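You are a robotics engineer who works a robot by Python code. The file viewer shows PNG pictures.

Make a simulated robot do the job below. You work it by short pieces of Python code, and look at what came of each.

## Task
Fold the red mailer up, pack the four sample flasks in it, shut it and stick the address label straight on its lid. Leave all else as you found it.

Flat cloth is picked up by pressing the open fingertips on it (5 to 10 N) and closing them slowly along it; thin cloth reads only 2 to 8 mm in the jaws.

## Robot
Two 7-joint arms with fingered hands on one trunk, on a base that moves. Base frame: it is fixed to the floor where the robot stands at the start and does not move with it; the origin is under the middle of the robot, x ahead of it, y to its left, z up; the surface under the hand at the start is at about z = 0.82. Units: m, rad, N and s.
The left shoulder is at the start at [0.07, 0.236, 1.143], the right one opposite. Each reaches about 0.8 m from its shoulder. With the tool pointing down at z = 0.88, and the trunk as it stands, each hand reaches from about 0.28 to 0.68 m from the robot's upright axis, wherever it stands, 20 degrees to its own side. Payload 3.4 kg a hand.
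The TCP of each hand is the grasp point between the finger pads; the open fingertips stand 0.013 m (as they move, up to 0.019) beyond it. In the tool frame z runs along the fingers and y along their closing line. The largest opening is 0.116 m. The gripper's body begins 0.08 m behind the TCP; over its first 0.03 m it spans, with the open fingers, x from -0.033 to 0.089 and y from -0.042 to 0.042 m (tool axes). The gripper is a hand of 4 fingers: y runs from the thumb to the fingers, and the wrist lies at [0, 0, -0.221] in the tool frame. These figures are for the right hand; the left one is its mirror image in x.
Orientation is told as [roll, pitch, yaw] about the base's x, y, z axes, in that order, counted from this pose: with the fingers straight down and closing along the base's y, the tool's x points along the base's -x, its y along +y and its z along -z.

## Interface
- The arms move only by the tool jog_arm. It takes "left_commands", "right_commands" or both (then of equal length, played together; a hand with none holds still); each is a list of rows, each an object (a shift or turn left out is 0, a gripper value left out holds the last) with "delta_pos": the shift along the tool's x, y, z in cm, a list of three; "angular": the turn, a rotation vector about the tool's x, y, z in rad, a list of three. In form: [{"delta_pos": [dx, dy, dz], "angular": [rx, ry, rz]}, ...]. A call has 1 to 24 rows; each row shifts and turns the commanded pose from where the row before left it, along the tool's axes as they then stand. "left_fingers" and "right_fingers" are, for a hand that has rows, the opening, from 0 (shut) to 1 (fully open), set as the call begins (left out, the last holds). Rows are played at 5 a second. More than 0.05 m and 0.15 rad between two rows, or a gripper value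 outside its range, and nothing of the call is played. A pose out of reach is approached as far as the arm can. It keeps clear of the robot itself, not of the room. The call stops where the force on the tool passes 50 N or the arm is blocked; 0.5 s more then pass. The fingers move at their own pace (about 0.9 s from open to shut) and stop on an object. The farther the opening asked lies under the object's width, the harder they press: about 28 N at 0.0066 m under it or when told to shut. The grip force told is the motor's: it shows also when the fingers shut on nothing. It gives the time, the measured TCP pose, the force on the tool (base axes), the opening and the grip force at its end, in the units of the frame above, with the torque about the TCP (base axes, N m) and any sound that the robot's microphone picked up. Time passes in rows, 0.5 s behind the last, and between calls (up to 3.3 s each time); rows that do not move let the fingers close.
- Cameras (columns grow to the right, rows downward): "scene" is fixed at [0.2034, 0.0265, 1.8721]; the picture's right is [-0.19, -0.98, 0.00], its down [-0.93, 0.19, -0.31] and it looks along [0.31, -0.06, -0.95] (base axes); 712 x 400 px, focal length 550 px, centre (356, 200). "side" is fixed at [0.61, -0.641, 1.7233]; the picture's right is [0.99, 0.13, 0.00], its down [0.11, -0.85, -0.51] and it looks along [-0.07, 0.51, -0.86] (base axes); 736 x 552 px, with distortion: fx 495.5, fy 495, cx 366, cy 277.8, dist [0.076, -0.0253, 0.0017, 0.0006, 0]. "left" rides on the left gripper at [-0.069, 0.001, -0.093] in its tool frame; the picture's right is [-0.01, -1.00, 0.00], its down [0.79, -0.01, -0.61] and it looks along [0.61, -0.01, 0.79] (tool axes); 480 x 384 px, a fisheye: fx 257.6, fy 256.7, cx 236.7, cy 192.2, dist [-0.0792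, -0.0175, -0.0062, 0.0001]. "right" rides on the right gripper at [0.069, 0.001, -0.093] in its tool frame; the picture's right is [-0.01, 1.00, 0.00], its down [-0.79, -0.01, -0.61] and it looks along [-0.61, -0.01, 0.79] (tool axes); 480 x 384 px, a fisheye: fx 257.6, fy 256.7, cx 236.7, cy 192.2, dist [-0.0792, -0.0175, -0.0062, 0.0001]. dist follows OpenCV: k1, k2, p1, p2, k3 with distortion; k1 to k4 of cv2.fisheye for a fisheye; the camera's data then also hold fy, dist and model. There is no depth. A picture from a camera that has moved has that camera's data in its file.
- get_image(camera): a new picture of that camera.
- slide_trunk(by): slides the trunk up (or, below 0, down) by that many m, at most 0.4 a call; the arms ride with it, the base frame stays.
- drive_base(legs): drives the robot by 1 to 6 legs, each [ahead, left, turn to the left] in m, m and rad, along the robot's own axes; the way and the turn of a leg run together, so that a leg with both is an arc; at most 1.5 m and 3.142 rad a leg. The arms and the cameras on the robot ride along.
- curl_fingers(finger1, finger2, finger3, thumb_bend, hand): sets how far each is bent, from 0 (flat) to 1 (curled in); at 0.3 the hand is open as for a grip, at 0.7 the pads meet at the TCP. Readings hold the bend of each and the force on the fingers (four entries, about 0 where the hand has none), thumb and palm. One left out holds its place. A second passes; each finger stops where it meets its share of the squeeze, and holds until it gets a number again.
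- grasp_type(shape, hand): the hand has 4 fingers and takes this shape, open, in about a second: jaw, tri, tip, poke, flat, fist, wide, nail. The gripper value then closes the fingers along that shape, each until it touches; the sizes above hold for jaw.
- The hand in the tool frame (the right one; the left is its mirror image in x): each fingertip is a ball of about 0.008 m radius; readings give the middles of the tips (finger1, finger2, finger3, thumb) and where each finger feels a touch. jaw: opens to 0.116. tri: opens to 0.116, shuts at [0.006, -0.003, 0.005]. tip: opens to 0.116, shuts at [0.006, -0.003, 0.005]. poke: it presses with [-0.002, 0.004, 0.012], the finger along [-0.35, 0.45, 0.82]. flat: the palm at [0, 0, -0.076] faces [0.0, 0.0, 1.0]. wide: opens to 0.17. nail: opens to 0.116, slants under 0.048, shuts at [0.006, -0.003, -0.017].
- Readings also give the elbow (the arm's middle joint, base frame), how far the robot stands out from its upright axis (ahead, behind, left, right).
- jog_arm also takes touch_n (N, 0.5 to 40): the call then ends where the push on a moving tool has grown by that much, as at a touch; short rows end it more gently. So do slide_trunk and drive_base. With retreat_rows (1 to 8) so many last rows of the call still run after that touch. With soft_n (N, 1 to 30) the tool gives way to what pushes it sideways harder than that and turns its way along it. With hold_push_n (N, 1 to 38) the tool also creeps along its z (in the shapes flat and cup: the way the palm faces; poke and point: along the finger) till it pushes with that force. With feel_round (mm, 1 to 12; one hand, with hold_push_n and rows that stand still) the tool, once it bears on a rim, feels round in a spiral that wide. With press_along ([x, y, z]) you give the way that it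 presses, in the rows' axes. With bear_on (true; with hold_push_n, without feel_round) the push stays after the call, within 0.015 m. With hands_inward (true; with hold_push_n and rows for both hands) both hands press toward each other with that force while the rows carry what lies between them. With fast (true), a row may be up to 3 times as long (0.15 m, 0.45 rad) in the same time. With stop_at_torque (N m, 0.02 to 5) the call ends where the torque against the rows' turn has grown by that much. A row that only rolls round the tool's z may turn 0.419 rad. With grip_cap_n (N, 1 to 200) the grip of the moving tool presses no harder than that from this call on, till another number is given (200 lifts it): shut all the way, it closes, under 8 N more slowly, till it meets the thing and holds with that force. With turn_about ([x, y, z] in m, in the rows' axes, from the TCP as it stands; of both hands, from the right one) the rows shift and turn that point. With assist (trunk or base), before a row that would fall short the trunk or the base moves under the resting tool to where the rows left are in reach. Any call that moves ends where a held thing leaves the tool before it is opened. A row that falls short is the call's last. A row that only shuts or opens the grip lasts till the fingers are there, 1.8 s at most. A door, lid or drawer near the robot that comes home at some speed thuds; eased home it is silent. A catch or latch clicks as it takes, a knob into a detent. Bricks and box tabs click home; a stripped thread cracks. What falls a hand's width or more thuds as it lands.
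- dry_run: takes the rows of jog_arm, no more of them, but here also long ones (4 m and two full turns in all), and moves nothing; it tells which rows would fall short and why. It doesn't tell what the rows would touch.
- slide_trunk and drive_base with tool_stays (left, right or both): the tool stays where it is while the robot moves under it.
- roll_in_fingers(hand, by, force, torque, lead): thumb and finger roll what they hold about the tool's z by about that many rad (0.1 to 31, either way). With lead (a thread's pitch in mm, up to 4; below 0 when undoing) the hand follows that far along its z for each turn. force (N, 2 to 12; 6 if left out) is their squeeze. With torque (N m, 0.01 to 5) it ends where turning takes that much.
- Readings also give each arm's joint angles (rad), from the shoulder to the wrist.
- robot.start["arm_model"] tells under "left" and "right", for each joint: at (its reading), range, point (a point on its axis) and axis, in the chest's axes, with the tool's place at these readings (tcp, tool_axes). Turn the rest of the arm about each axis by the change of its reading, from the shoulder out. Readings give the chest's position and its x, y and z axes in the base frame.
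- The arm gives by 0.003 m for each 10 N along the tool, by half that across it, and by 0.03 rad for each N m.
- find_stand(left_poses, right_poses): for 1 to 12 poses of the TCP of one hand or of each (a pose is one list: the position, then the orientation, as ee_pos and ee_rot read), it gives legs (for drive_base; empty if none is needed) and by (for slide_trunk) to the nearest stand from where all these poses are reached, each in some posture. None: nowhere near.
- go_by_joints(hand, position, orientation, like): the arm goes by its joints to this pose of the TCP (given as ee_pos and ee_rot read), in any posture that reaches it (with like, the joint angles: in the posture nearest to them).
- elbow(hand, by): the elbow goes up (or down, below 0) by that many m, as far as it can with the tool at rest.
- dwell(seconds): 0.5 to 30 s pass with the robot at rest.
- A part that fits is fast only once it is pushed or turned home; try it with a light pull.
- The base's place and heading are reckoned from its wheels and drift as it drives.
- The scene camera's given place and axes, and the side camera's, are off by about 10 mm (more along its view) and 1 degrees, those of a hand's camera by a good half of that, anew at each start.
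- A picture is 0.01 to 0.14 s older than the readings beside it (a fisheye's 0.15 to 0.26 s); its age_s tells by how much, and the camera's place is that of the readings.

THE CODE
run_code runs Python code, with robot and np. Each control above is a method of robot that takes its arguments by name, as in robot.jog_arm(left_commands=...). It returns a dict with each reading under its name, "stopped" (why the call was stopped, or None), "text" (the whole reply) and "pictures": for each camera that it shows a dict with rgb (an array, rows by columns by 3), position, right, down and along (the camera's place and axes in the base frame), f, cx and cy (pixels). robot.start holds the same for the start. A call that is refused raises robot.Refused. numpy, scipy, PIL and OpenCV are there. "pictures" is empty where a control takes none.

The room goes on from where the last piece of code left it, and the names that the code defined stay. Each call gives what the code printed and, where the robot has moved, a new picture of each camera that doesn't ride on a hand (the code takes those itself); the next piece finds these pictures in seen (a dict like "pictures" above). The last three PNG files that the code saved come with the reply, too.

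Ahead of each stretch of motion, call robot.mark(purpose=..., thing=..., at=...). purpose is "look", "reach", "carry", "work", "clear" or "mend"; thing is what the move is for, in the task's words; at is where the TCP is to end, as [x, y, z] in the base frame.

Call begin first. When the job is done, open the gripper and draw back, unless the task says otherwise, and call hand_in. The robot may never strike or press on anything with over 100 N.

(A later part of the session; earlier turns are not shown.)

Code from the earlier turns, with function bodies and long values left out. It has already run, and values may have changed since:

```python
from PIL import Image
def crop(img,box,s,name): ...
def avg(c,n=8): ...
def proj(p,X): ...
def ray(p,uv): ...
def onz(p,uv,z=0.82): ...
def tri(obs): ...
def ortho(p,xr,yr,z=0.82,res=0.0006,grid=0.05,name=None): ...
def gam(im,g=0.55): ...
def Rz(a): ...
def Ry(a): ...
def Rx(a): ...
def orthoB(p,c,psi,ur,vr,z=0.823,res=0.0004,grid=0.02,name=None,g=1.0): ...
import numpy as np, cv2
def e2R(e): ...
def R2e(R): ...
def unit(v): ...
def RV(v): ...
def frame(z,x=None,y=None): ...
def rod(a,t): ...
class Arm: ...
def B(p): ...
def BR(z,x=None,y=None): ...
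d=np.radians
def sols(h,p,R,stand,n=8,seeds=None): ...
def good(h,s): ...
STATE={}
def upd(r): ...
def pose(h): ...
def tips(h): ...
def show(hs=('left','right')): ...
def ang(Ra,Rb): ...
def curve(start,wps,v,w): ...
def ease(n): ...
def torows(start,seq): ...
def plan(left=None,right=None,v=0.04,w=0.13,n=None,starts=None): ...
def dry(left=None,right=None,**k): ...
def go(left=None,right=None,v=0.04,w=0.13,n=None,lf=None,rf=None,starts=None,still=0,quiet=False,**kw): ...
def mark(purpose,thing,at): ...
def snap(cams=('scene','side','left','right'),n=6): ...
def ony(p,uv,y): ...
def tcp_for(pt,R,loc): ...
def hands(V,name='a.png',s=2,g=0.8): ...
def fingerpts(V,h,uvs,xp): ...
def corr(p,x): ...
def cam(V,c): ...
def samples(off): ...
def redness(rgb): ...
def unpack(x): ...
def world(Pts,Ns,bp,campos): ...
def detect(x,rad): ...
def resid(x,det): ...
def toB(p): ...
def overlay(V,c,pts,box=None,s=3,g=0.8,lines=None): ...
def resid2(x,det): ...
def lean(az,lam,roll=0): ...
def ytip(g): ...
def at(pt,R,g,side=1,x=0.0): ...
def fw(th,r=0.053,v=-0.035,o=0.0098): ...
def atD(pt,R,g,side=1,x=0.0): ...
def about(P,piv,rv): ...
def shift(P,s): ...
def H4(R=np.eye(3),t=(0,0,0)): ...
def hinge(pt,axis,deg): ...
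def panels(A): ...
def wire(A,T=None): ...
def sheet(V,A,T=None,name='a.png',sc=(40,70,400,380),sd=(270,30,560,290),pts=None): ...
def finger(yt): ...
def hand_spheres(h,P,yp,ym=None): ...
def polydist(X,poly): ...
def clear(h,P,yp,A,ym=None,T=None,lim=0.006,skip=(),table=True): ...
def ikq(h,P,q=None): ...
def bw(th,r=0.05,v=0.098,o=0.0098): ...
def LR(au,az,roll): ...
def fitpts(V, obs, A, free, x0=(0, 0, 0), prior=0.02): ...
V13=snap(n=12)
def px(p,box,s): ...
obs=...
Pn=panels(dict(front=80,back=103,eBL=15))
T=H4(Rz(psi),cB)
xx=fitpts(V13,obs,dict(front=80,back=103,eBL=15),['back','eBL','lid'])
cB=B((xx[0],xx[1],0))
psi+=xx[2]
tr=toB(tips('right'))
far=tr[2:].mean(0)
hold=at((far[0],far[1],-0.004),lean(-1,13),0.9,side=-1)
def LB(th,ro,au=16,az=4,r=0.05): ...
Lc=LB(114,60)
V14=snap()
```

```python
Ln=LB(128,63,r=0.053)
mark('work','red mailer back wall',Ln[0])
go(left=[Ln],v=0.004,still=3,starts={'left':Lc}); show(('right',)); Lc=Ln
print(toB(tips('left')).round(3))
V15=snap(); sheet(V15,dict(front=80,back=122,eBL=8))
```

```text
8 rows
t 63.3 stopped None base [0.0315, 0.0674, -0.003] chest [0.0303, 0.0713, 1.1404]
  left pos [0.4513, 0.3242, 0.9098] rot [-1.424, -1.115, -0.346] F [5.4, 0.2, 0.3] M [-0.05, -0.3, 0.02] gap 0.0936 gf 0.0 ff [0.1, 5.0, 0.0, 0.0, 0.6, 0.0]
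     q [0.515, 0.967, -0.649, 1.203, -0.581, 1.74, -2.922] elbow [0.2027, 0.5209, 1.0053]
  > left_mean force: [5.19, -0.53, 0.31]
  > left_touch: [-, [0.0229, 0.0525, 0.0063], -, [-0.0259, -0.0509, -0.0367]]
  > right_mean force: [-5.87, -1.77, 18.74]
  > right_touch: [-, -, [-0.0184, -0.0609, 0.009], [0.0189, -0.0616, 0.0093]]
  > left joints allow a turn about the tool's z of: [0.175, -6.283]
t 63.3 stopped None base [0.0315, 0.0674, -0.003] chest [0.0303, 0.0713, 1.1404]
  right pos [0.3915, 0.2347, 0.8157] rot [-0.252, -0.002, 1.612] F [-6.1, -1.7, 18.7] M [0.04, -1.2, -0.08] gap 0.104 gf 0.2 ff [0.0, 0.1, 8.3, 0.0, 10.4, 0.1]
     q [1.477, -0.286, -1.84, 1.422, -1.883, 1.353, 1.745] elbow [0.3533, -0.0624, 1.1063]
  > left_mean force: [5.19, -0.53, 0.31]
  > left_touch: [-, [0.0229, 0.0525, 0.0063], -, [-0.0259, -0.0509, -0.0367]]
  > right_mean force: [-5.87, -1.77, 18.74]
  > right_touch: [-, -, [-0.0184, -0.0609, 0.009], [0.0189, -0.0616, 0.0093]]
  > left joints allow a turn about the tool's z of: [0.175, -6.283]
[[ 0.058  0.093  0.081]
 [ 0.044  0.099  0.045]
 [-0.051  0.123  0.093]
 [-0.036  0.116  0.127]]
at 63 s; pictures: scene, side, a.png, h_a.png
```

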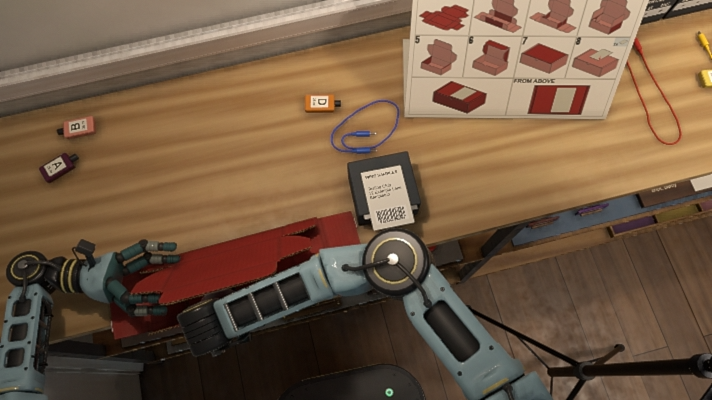

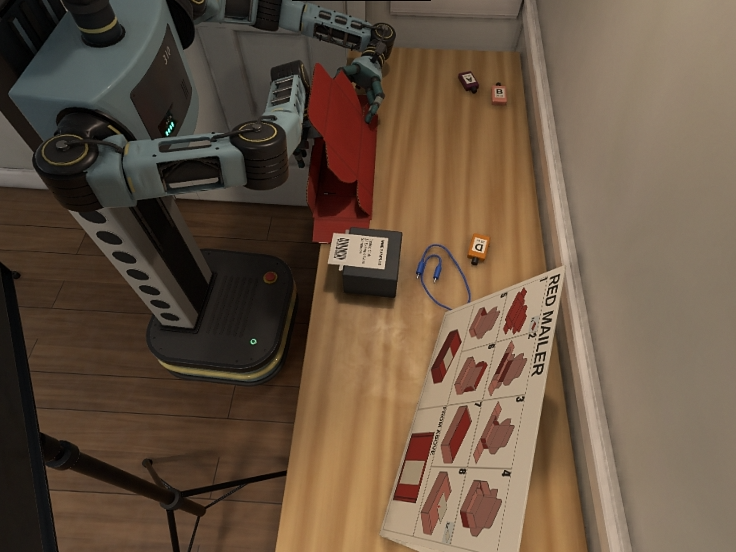

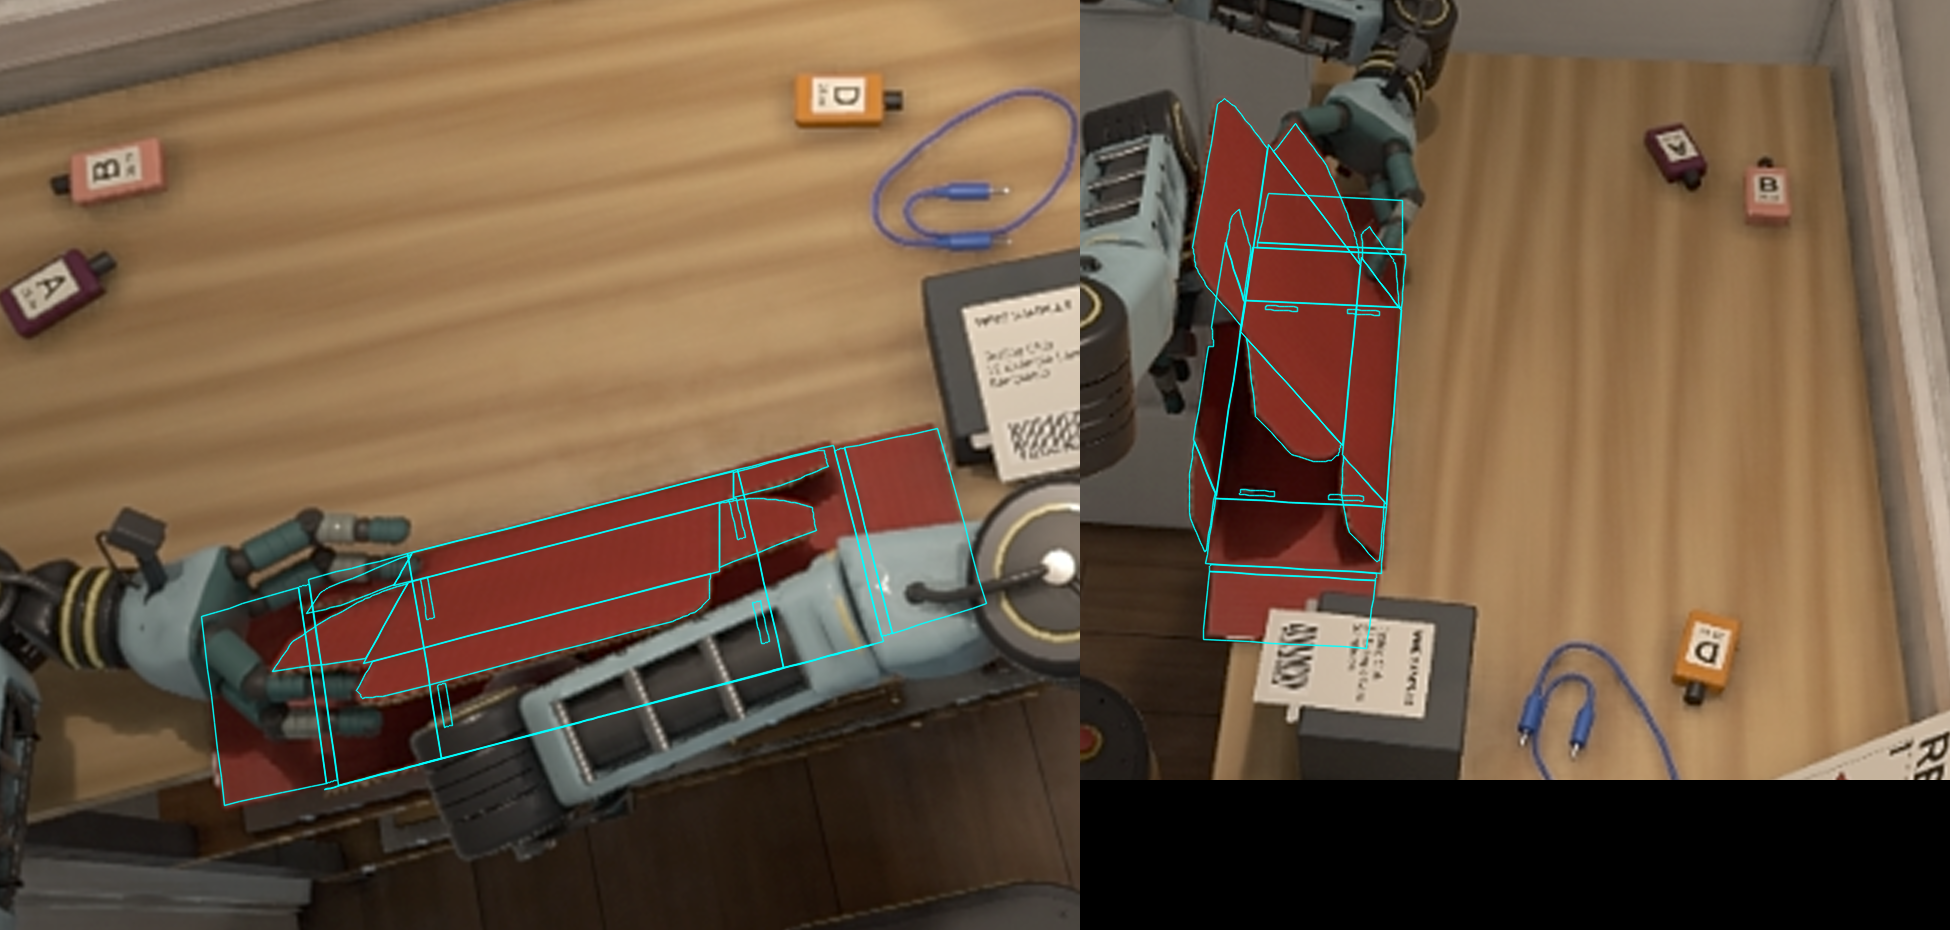

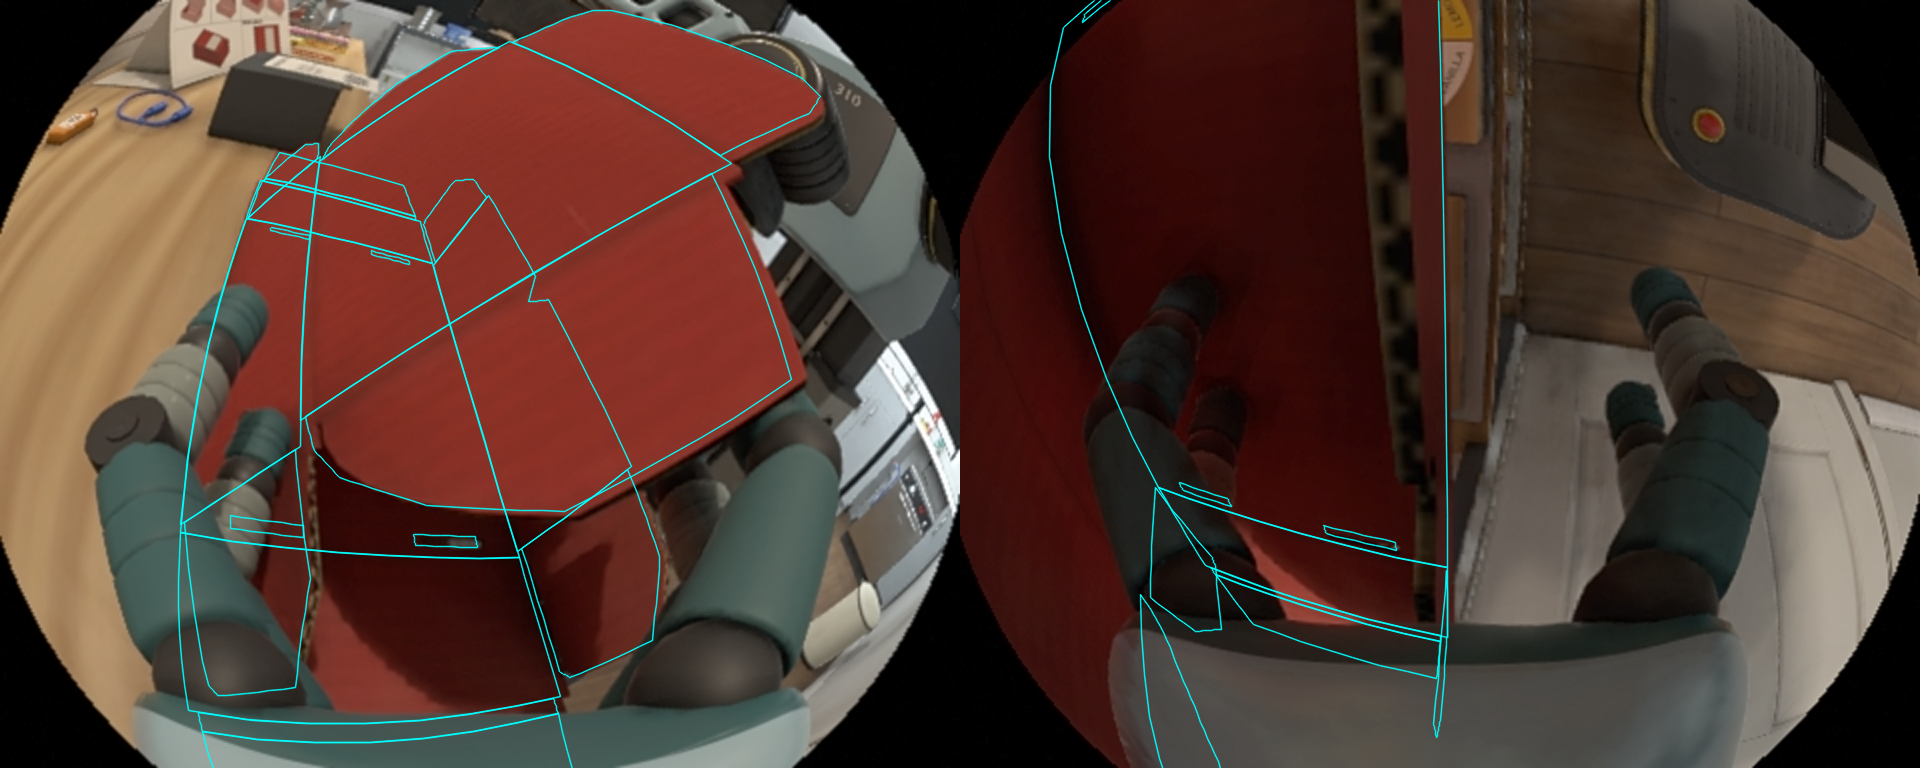

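```python
Ln=LB(146,65,r=0.05,au=15,az=6)
mark('work','red mailer back wall',Ln[0])
go(left=[LB(137,64,r=0.052),Ln],v=0.005,still=2,starts={'left':Lc}); show(('right',)); Lc=Ln
print(toB(tips('left')).round(3))
V16=snap(); sheet(V16,dict(front=80,back=141,lid=-22))
```

```text
7 rows
t 64.8 stopped None base [0.0316, 0.0673, -0.003] chest [0.03, 0.0709, 1.1405]
  left pos [0.4415, 0.3207, 0.8997] rot [-1.319, -1.154, -0.426] F [8.5, -1.1, 8.4] M [-0.11, -0.68, 0.05] gap 0.0925 gf 0.0 ff [0.1, 12.0, 0.0, 0.0, 0.2, 0.1]
     q [0.445, 1.014, -0.628, 1.281, -0.588, 1.677, -2.985] elbow [0.1908, 0.5288, 1.0093]
  > left_mean force: [9.01, -0.46, 7.62]
  > left_touch: [-, [0.0225, 0.0528, 0.0056], -, -]
  > right_mean force: [-5.82, -1.18, 18.55]
  > right_touch: [-, -, [-0.0192, -0.0606, 0.0086], [0.019, -0.0615, 0.0088]]
  > left joints allow a turn about the tool's z of: [0.175, -6.283]
t 64.8 stopped None base [0.0316, 0.0673, -0.003] chest [0.03, 0.0709, 1.1405]
  right pos [0.3914, 0.2346, 0.8157] rot [-0.252, -0.002, 1.613] F [-5.6, -0.8, 18.4] M [0.0, -1.18, -0.06] gap 0.1041 gf 0.5 ff [0.0, 0.0, 8.2, 0.0, 10.5, 0.0]
     q [1.477, -0.286, -1.84, 1.421, -1.883, 1.353, 1.744] elbow [0.3533, -0.0624, 1.1063]
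  > left_mean force: [9.01, -0.46, 7.62]
  > left_touch: [-, [0.0225, 0.0528, 0.0056], -, -]
  > right_mean force: [-5.82, -1.18, 18.55]
  > right_touch: [-, -, [-0.0192, -0.0606, 0.0086], [0.019, -0.0615, 0.0088]]
  > left joints allow a turn about the tool's z of: [0.175, -6.283]
[[ 0.049  0.091  0.073]
 [ 0.035  0.098  0.038]
 [-0.062  0.12   0.08 ]
 [-0.048  0.111  0.115]]
at 65 s; pictures: scene, side, a.png, h_a.png
```

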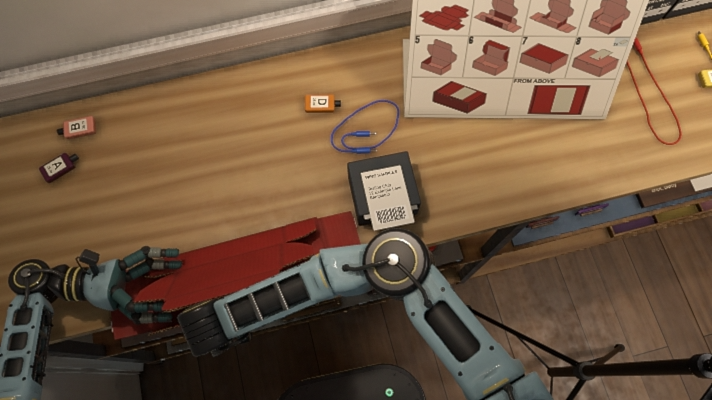

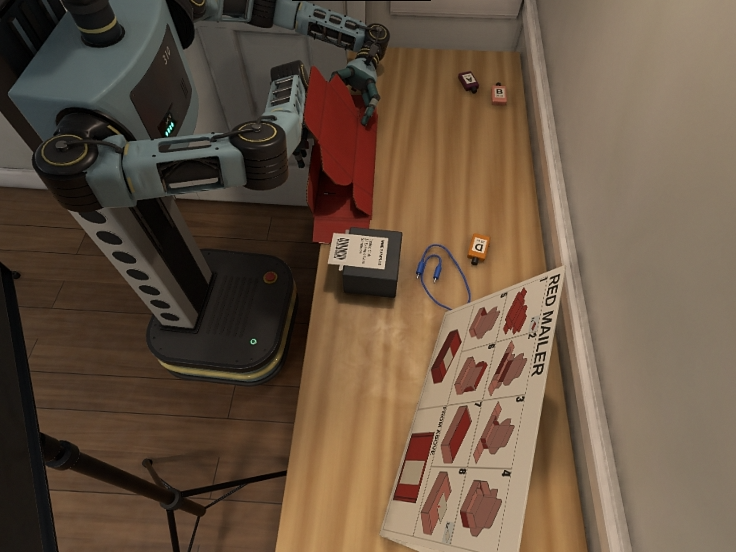

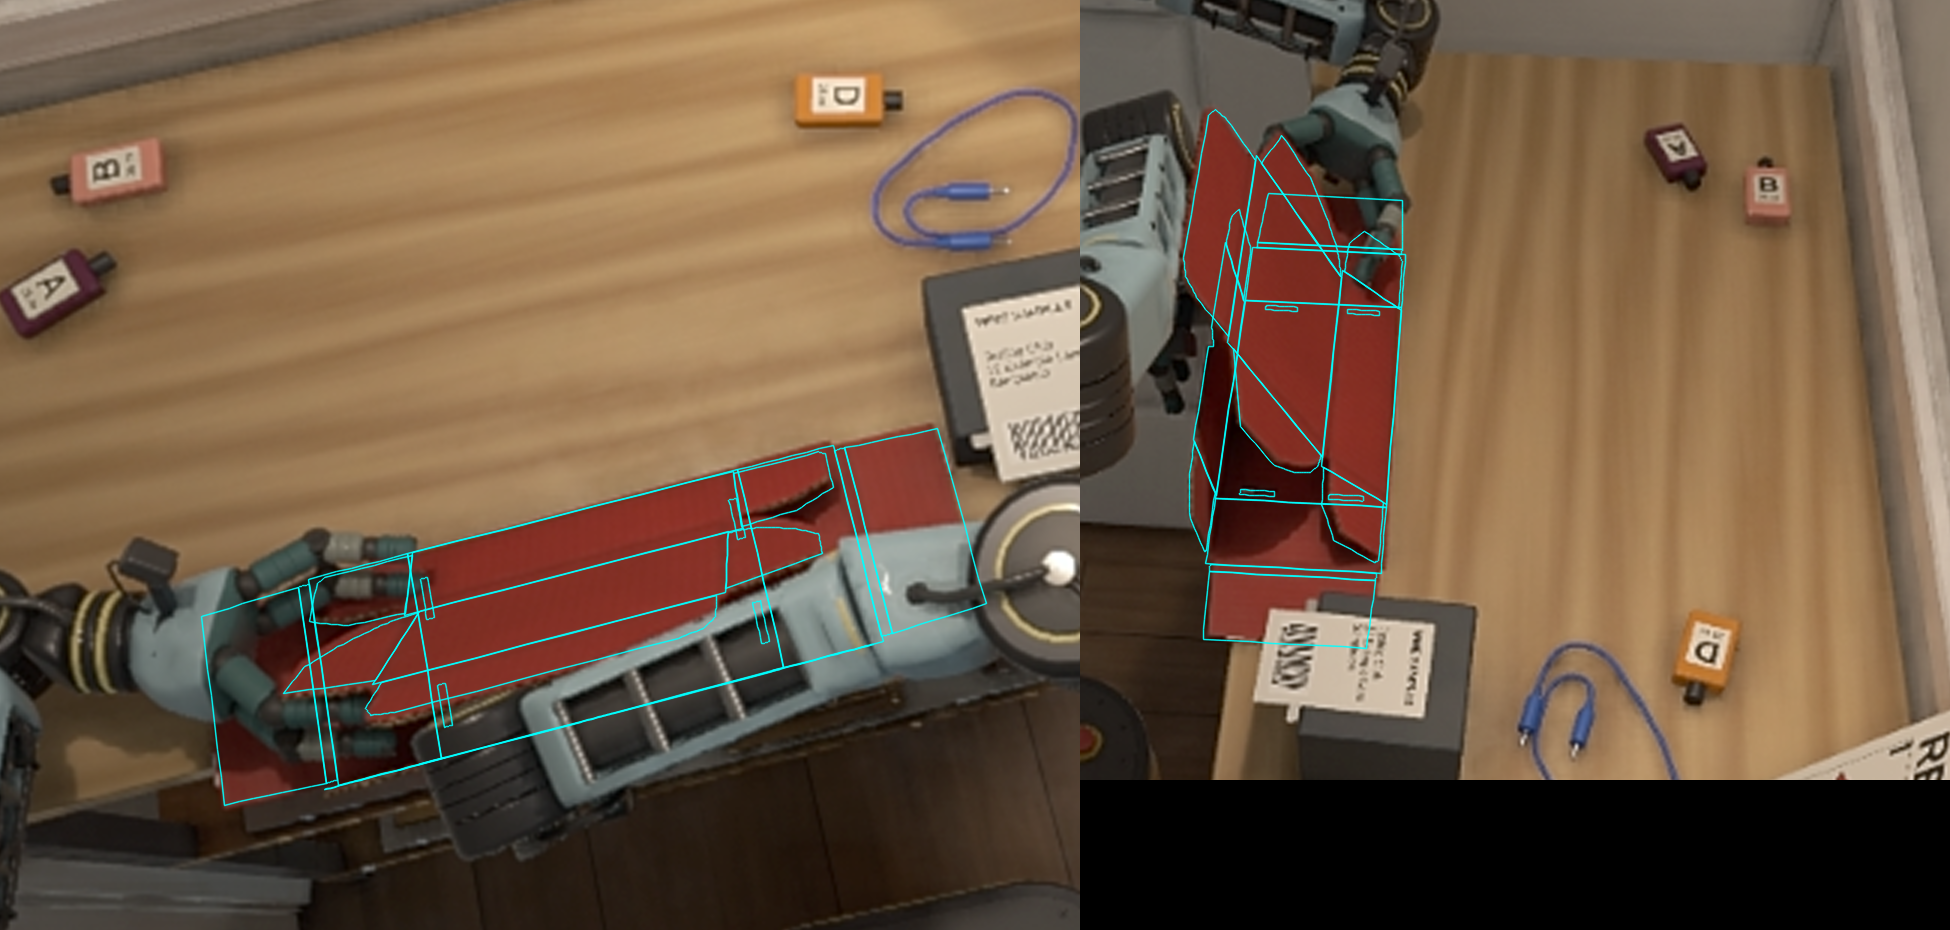

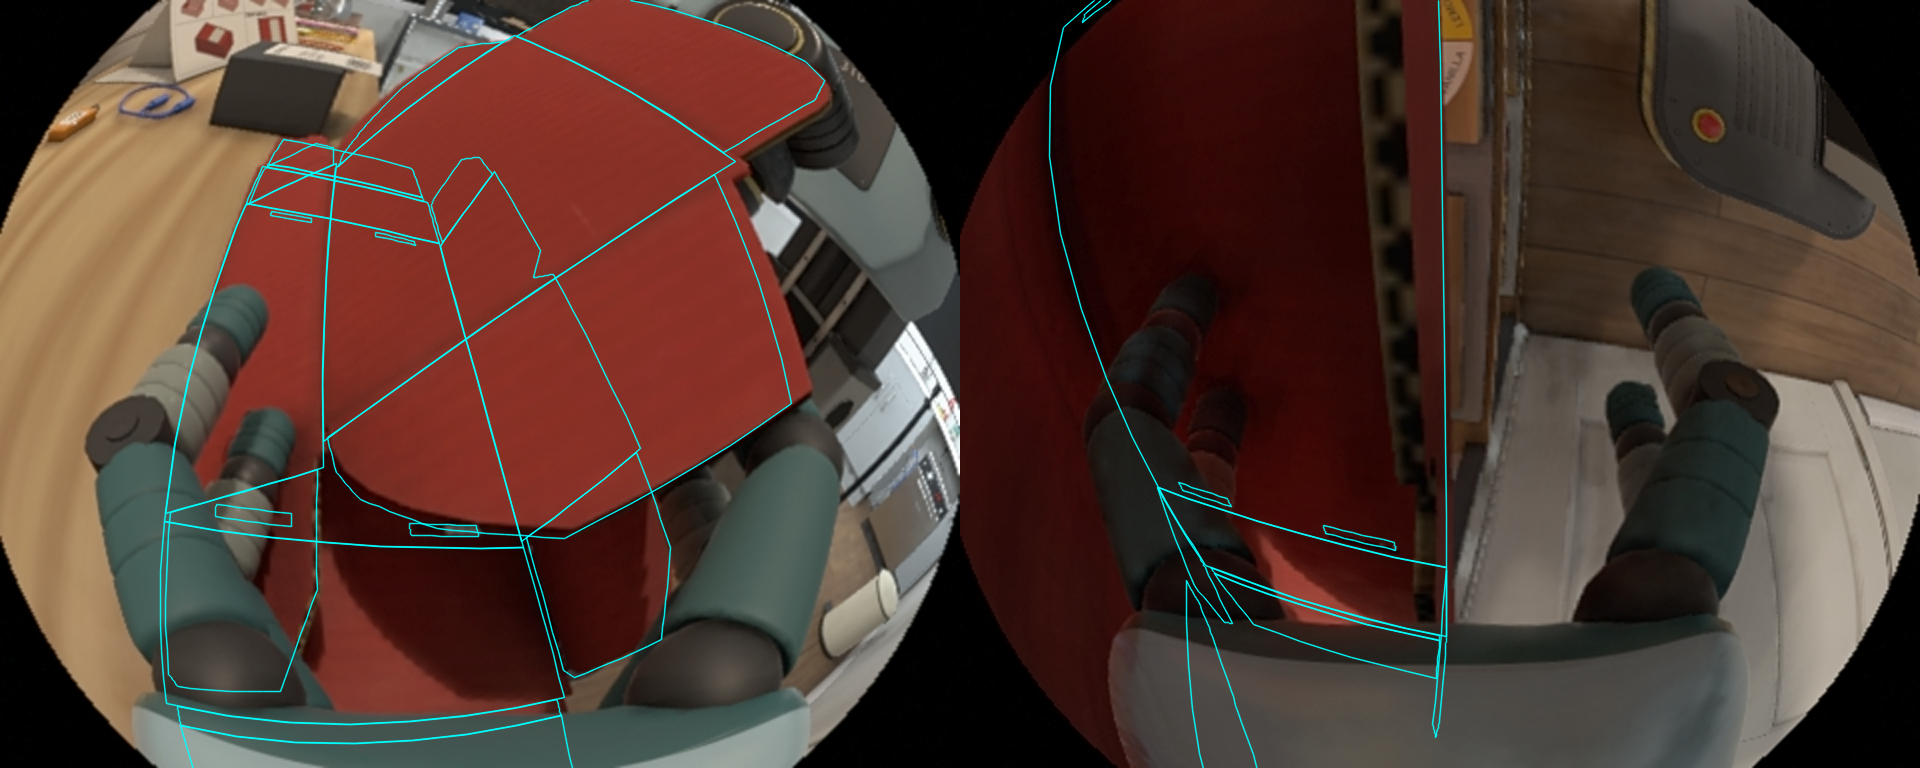

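```python
def EarR(lam,s=1,az=0,cam_up=True):
    l=d(lam); z=np.array([0,-s*np.sin(l),-np.cos(l)]); c=np.array([0,-s*np.cos(l),np.sin(l)])*(1 if cam_up else -1)
    return Rz(psi+d(az))@frame(z,x=-s*c)
for lam in(40,45,50,55,65):
    for v_ in(0.185,0.15,0.085):
        q,e,el,wr=ikq('left',(B((0,v_,0.035)),EarR(lam))); print(lam,v_,q.round(2),round(e,4),el.round(2),wr.round(2))
```

```text
40 0.185 [ 0.06  1.25 -0.17  1.7  -1.21  1.38 -2.99] 0.0001 [0.13 0.56 1.05] [0.43 0.54 1.03]
40 0.15 [ 0.36  1.37 -0.58  1.78 -1.11  1.2  -2.95] 0.0 [0.14 0.57 1.08] [0.44 0.5  1.03]
40 0.085 [ 0.5   1.27 -0.71  1.89 -1.25  1.14 -2.74] 0.0 [0.16 0.56 1.06] [0.44 0.44 1.03]
45 0.185 [ 0.02  0.98  0.08  1.65 -1.38  1.61 -2.99] 0.0002 [0.13 0.53 0.99] [0.43 0.55 1.01]
45 0.15 [ 0.13  1.26 -0.29  1.73 -1.12  1.29 -2.99] 0.0002 [0.14 0.56 1.05] [0.44 0.52 1.01]
45 0.085 [ 0.43  1.27 -0.67  1.85 -1.14  1.11 -2.85] 0.0 [0.16 0.56 1.06] [0.44 0.45 1.01]
50 0.185 [ 0.09  0.7   0.27  1.6  -1.57  1.85 -2.99] 0.0038 [0.14 0.49 0.94] [0.43 0.56 1.  ]
50 0.15 [ 0.02  1.03 -0.04  1.68 -1.25  1.47 -2.99] 0.0001 [0.13 0.54 1.  ] [0.43 0.53 1.  ]
50 0.085 [ 0.35  1.26 -0.61  1.81 -1.05  1.11 -2.94] 0.0 [0.15 0.56 1.06] [0.44 0.47 1.  ]
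55 0.185 [ 0.08  0.68  0.29  1.56 -1.51  1.85 -2.99] 0.0101 [0.15 0.46 0.92] [0.43 0.57 0.99]
55 0.15 [ 0.05  0.75  0.17  1.62 -1.43  1.71 -2.99] 0.0002 [0.14 0.5  0.94] [0.43 0.54 0.99]
55 0.085 [ 0.17  1.15 -0.38  1.76 -1.07  1.2  -2.99] 0.0 [0.14 0.55 1.03] [0.44 0.48 0.99]
65 0.185 [ 0.14  0.52  0.43  1.47 -1.56  2.   -2.99] 0.0196 [0.16 0.45 0.92] [0.42 0.59 0.97]
65 0.15 [ 0.15  0.42  0.42  1.54 -1.62  2.   -2.99] 0.0101 [0.16 0.43 0.9 ] [0.43 0.56 0.96]
65 0.085 [ 0.03  0.71  0.04  1.66 -1.3   1.54 -2.99] 0.0002 [0.13 0.49 0.94] [0.44 0.5  0.95]
at 65 s; pictures: none, as the robot has not moved
```

```python
def Lb(pt,au,az,ro): return at(pt,LR(au,az,ro),0.8,x=0.019)
Lw=[LB(122,63,r=0.052),LB(98,58,r=0.052,au=14),Lb(bw(74,v=0.108),10,6,56),Lb(bw(70,v=0.155),8,14,58),Lb((0.09,0.205,0.045),5,30,66),(B((0.015,0.20,0.07)),EarR(42,az=0)@Rz(d(-6)))]
q=None
for P_ in Lw:
    q,e,el,wr=ikq('left',P_,q); print(q.round(2),round(e,4),el.round(2),wr.round(2),'|',clear('left',P_,ytip(.8),dict(front=80,back=78,lid=-3,eBL=10),lim=0.004))
dry(left=Lw);
```

```text
[ 0.56  0.93 -0.66  1.15 -0.6   1.77 -2.91] 0.0 [0.21 0.52 1.  ] [0.5  0.54 0.93] | f1p-dustL:4 f2p-eBL:2
[ 0.64  0.88 -0.68  1.06 -0.62  1.77 -2.79] 0.0 [0.23 0.51 1.  ] [0.52 0.54 0.93] | f2d-back:-2 f2t-back:-1 f1d-lid:-2 f1t-lid:-8 f1d-dustL:-6 f1p-dustL:-4 f1t-dustL:-4 f2d-eBL:-10 f2p-eBL:-6 f2t-eBL:2
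[ 0.68  0.86 -0.7   0.99 -0.65  1.73 -2.75] 0.0 [0.24 0.5  1.01] [0.53 0.55 0.94] | f2t-back:4 f2t-eBL:4
[ 0.71  0.95 -0.7   0.99 -0.72  1.74 -2.77] 0.0 [0.23 0.52 1.02] [0.52 0.58 0.96] | 
[ 0.69  1.14 -0.71  1.19 -0.85  1.62 -2.79] 0.0001 [0.2  0.55 1.05] [0.5  0.6  1.02] | 
[ 0.54  1.42 -0.69  1.62 -0.97  1.34 -2.98] 0.0001 [0.15 0.57 1.1 ] [0.45 0.56 1.06] | 
10 rows: every row is in reach
left fingertips at the last pose, as now bent (base frame): [[0.511, 0.403, 0.893], [0.504, 0.431, 0.868], [0.398, 0.417, 0.878], [0.404, 0.389, 0.903]]
at 65 s; pictures: scene, side
```

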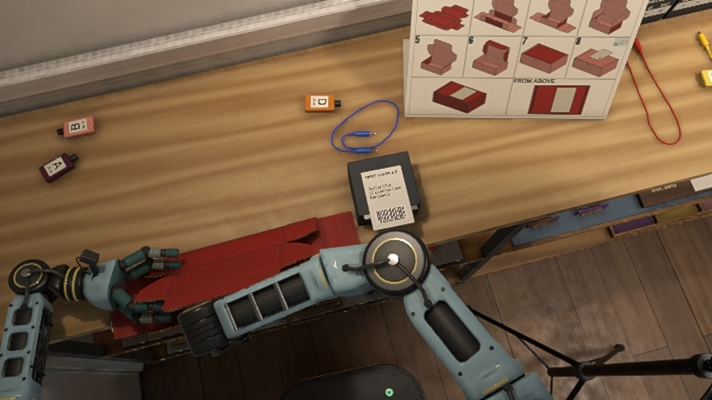

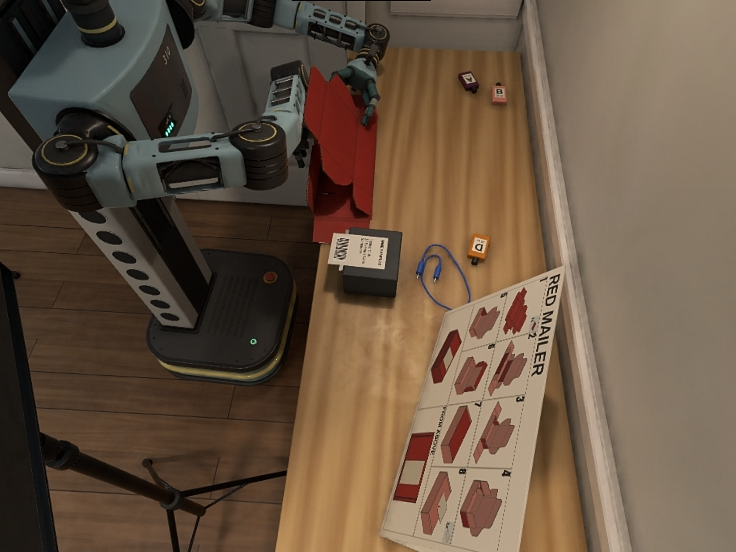

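```python
Lw[4]=Lb((0.09,0.197,0.045),5,32,66)
mark('reach','red mailer left ears',Lw[-1][0])
go(left=Lw,v=0.02,w=0.1,starts={'left':Lc}); show(('right',))
r=upd(robot.grasp_type(shape='wide',hand='left')); print(STATE['left_fingertips'],STATE['left_finger_gap'],STATE['left_bend'])
print(toB(tips('left')).round(3))
V17=snap(); sheet(V17,dict(front=80,back=78,lid=-3,eBL=8))
```

```text
15 rows
t 69.0 stopped None base [0.0315, 0.0673, -0.003] chest [0.0298, 0.0704, 1.1391]
  left pos [0.4586, 0.4136, 0.8915] rot [-0.102, -0.727, -1.363] F [0.4, 0.4, 0.6] M [0.02, 0.01, 0.0] gap 0.0928 gf 0.1 ff [0.0, 0.1, 0.0, 0.1, 0.0, 0.0]
     q [0.51, 1.422, -0.653, 1.62, -0.972, 1.344, -2.969] elbow [0.1462, 0.5732, 1.0969]
  > right_touch: [-, -, [-0.0184, -0.061, 0.0089], [0.0188, -0.0616, 0.0093]]
  > left joints allow a turn about the tool's z of: [0.0, -5.934]
t 69.0 stopped None base [0.0315, 0.0673, -0.003] chest [0.0298, 0.0704, 1.1391]
  right pos [0.3915, 0.2348, 0.8156] rot [-0.251, -0.002, 1.613] F [-4.7, -1.6, 18.6] M [0.05, -1.14, -0.05] gap 0.1039 gf 0.7 ff [0.0, 0.1, 8.0, 0.0, 10.2, 0.0]
     q [1.477, -0.284, -1.84, 1.421, -1.883, 1.351, 1.742] elbow [0.3534, -0.0632, 1.1069]
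  > right_touch: [-, -, [-0.0184, -0.061, 0.0089], [0.0188, -0.0616, 0.0093]]
  > left joints allow a turn about the tool's z of: [0.0, -5.934]
[[-0.0191, 0.0941, -0.0129], [0.0195, 0.0935, -0.0123], [0.019, -0.0935, -0.0135], [-0.0192, -0.0919, -0.012]] 0.1671 [0.0, 0.0, 0.0, 0.09]
[[ 0.113  0.203  0.084]
 [ 0.108  0.231  0.057]
 [-0.078  0.217  0.073]
 [-0.072  0.188  0.097]]
at 70 s; pictures: scene, side, a.png, h_a.png
```

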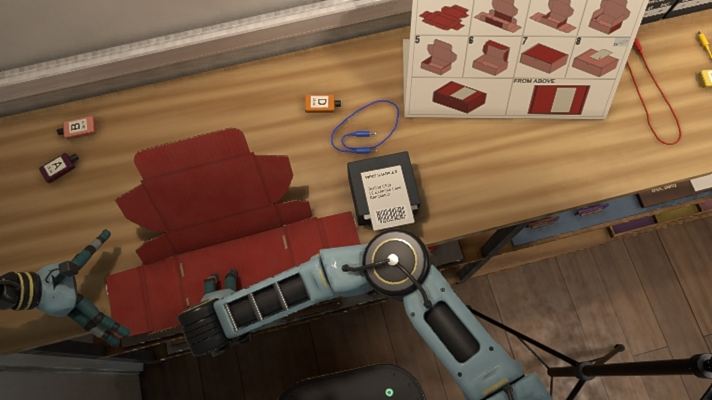

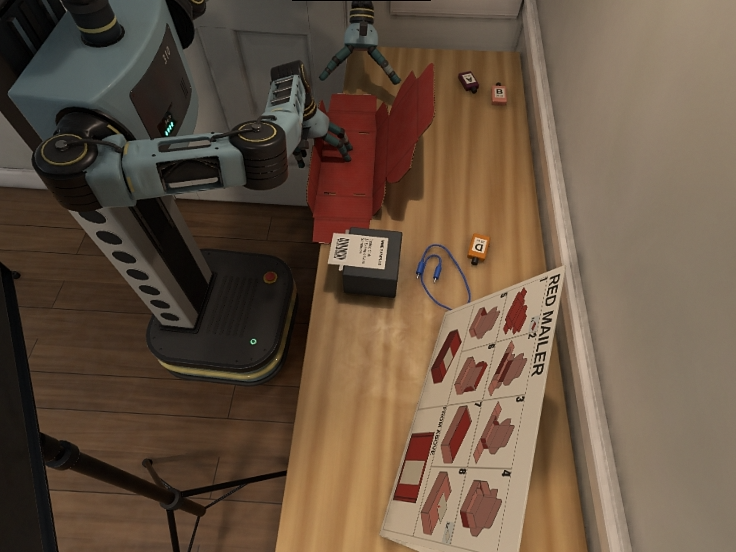

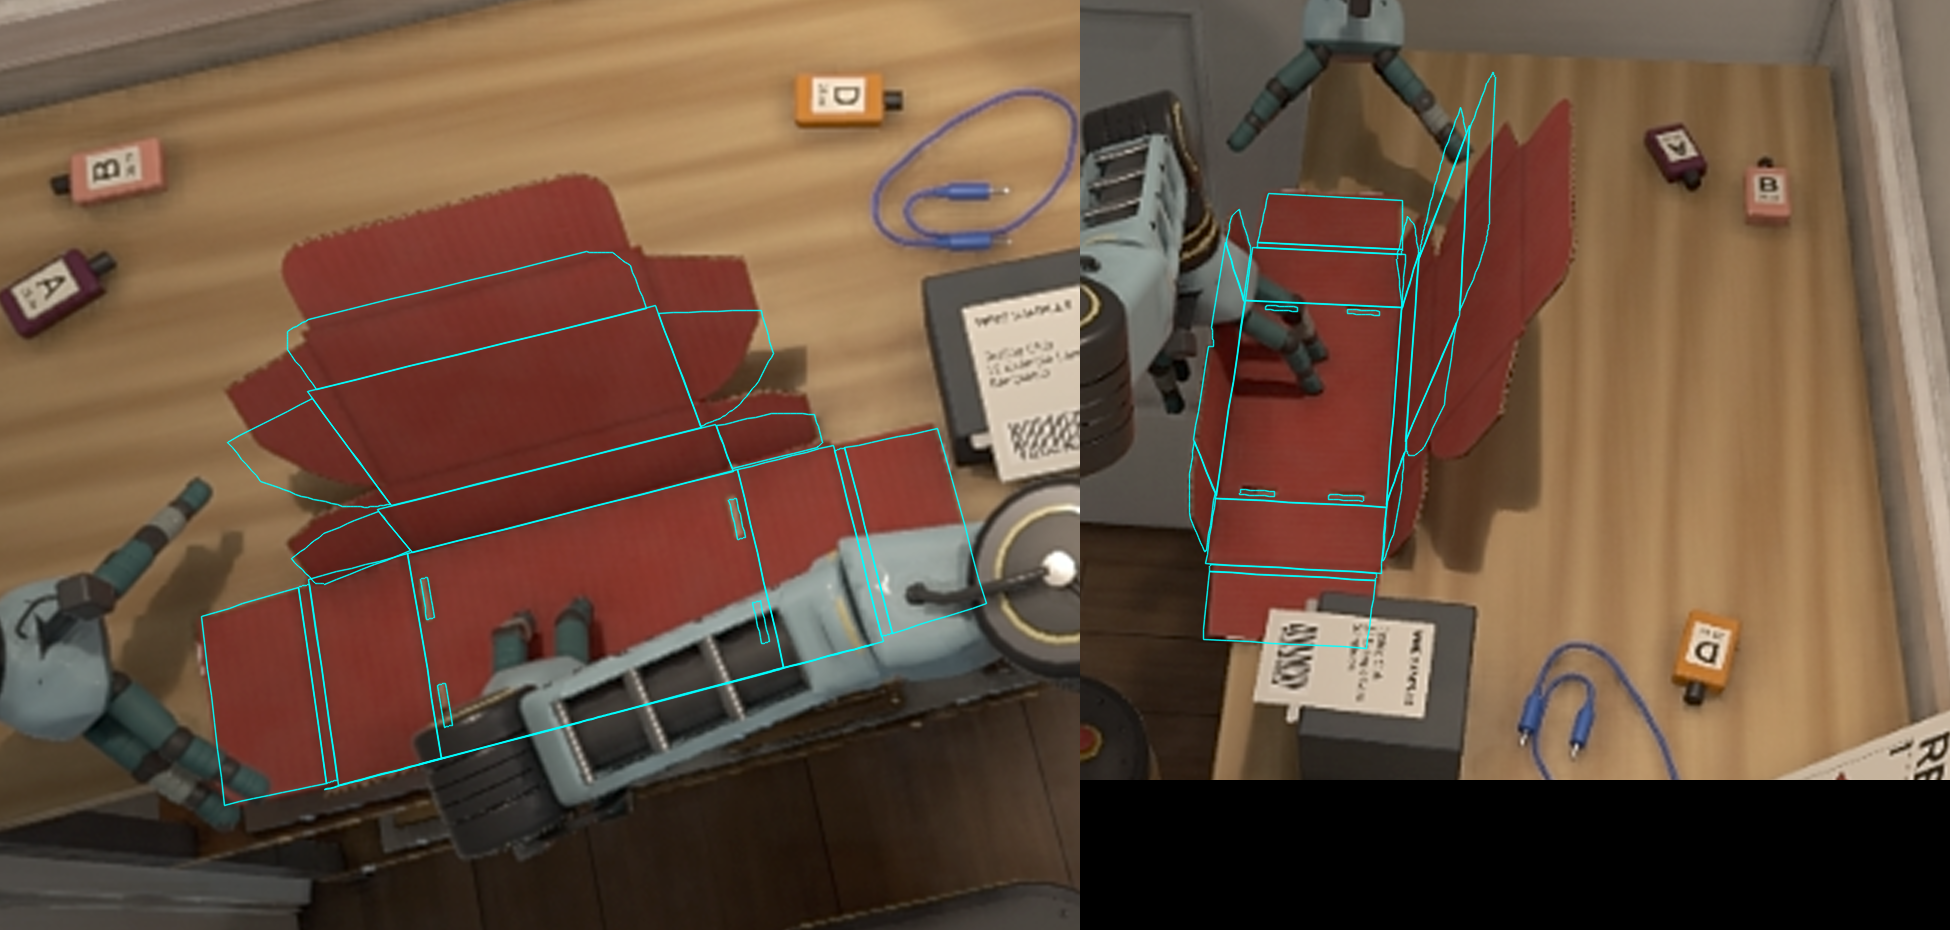

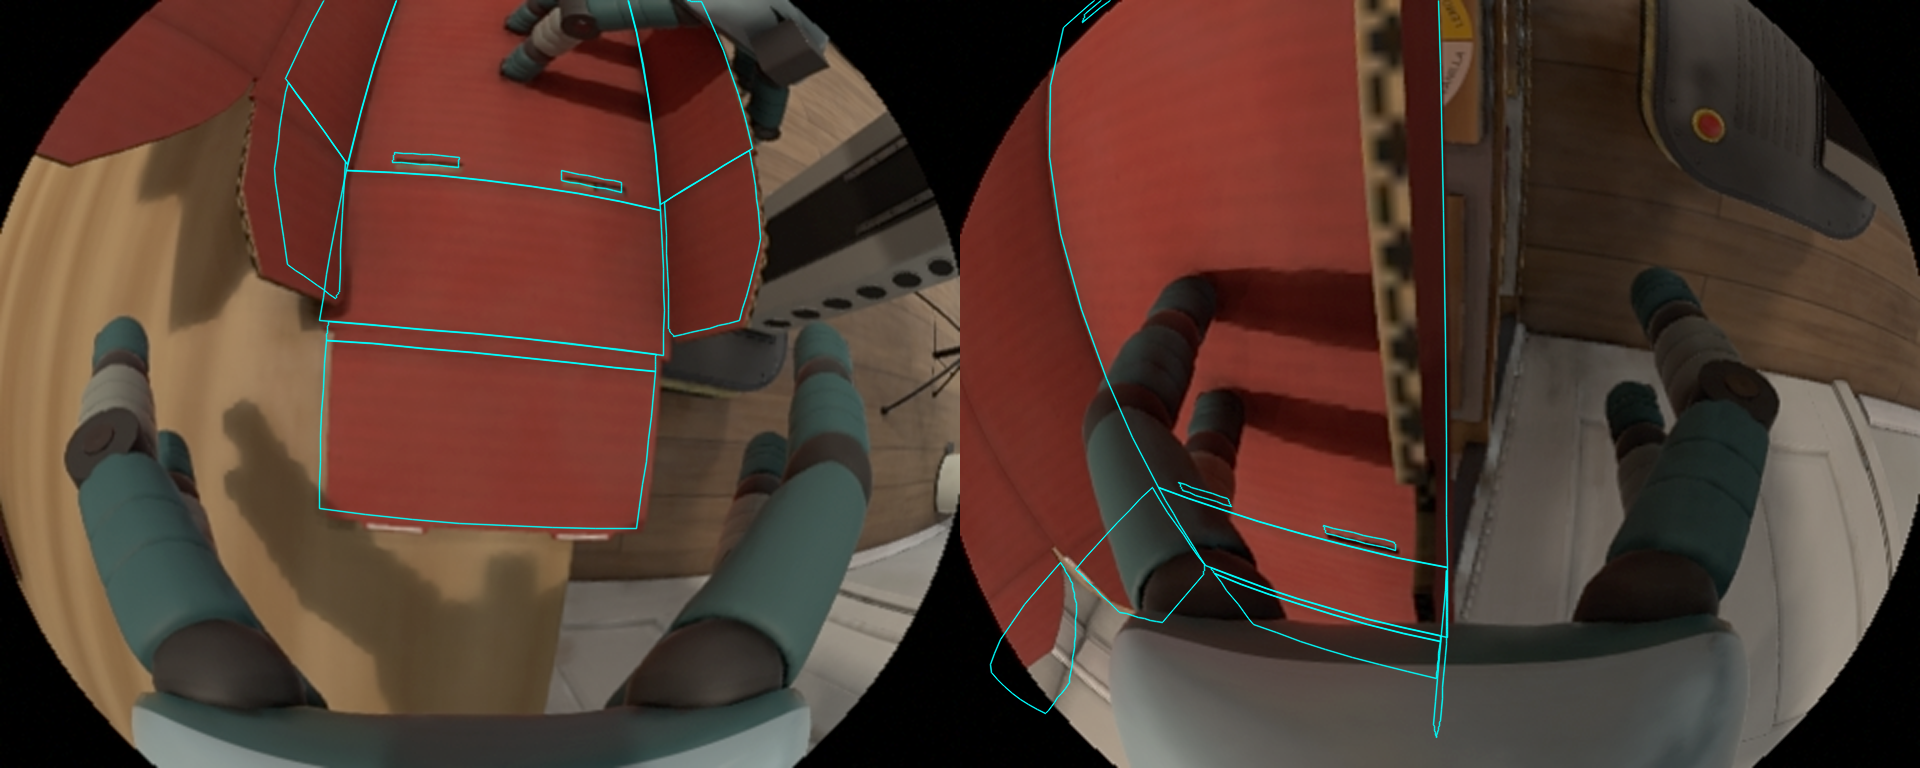

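```python
V17=snap(n=12)
Image.fromarray(overlay(V17,'left',None,(0,0,420,290),4,g=0.6)).save('a.png')
Image.fromarray(overlay(V17,'side',None,(290,50,450,250),6,g=0.6)).save('b.png')
Image.fromarray(overlay(V17,'scene',None,(90,110,370,350),5,g=0.6)).save('c.png')
```

```text
at 70 s; pictures: a.png, b.png, c.png
```

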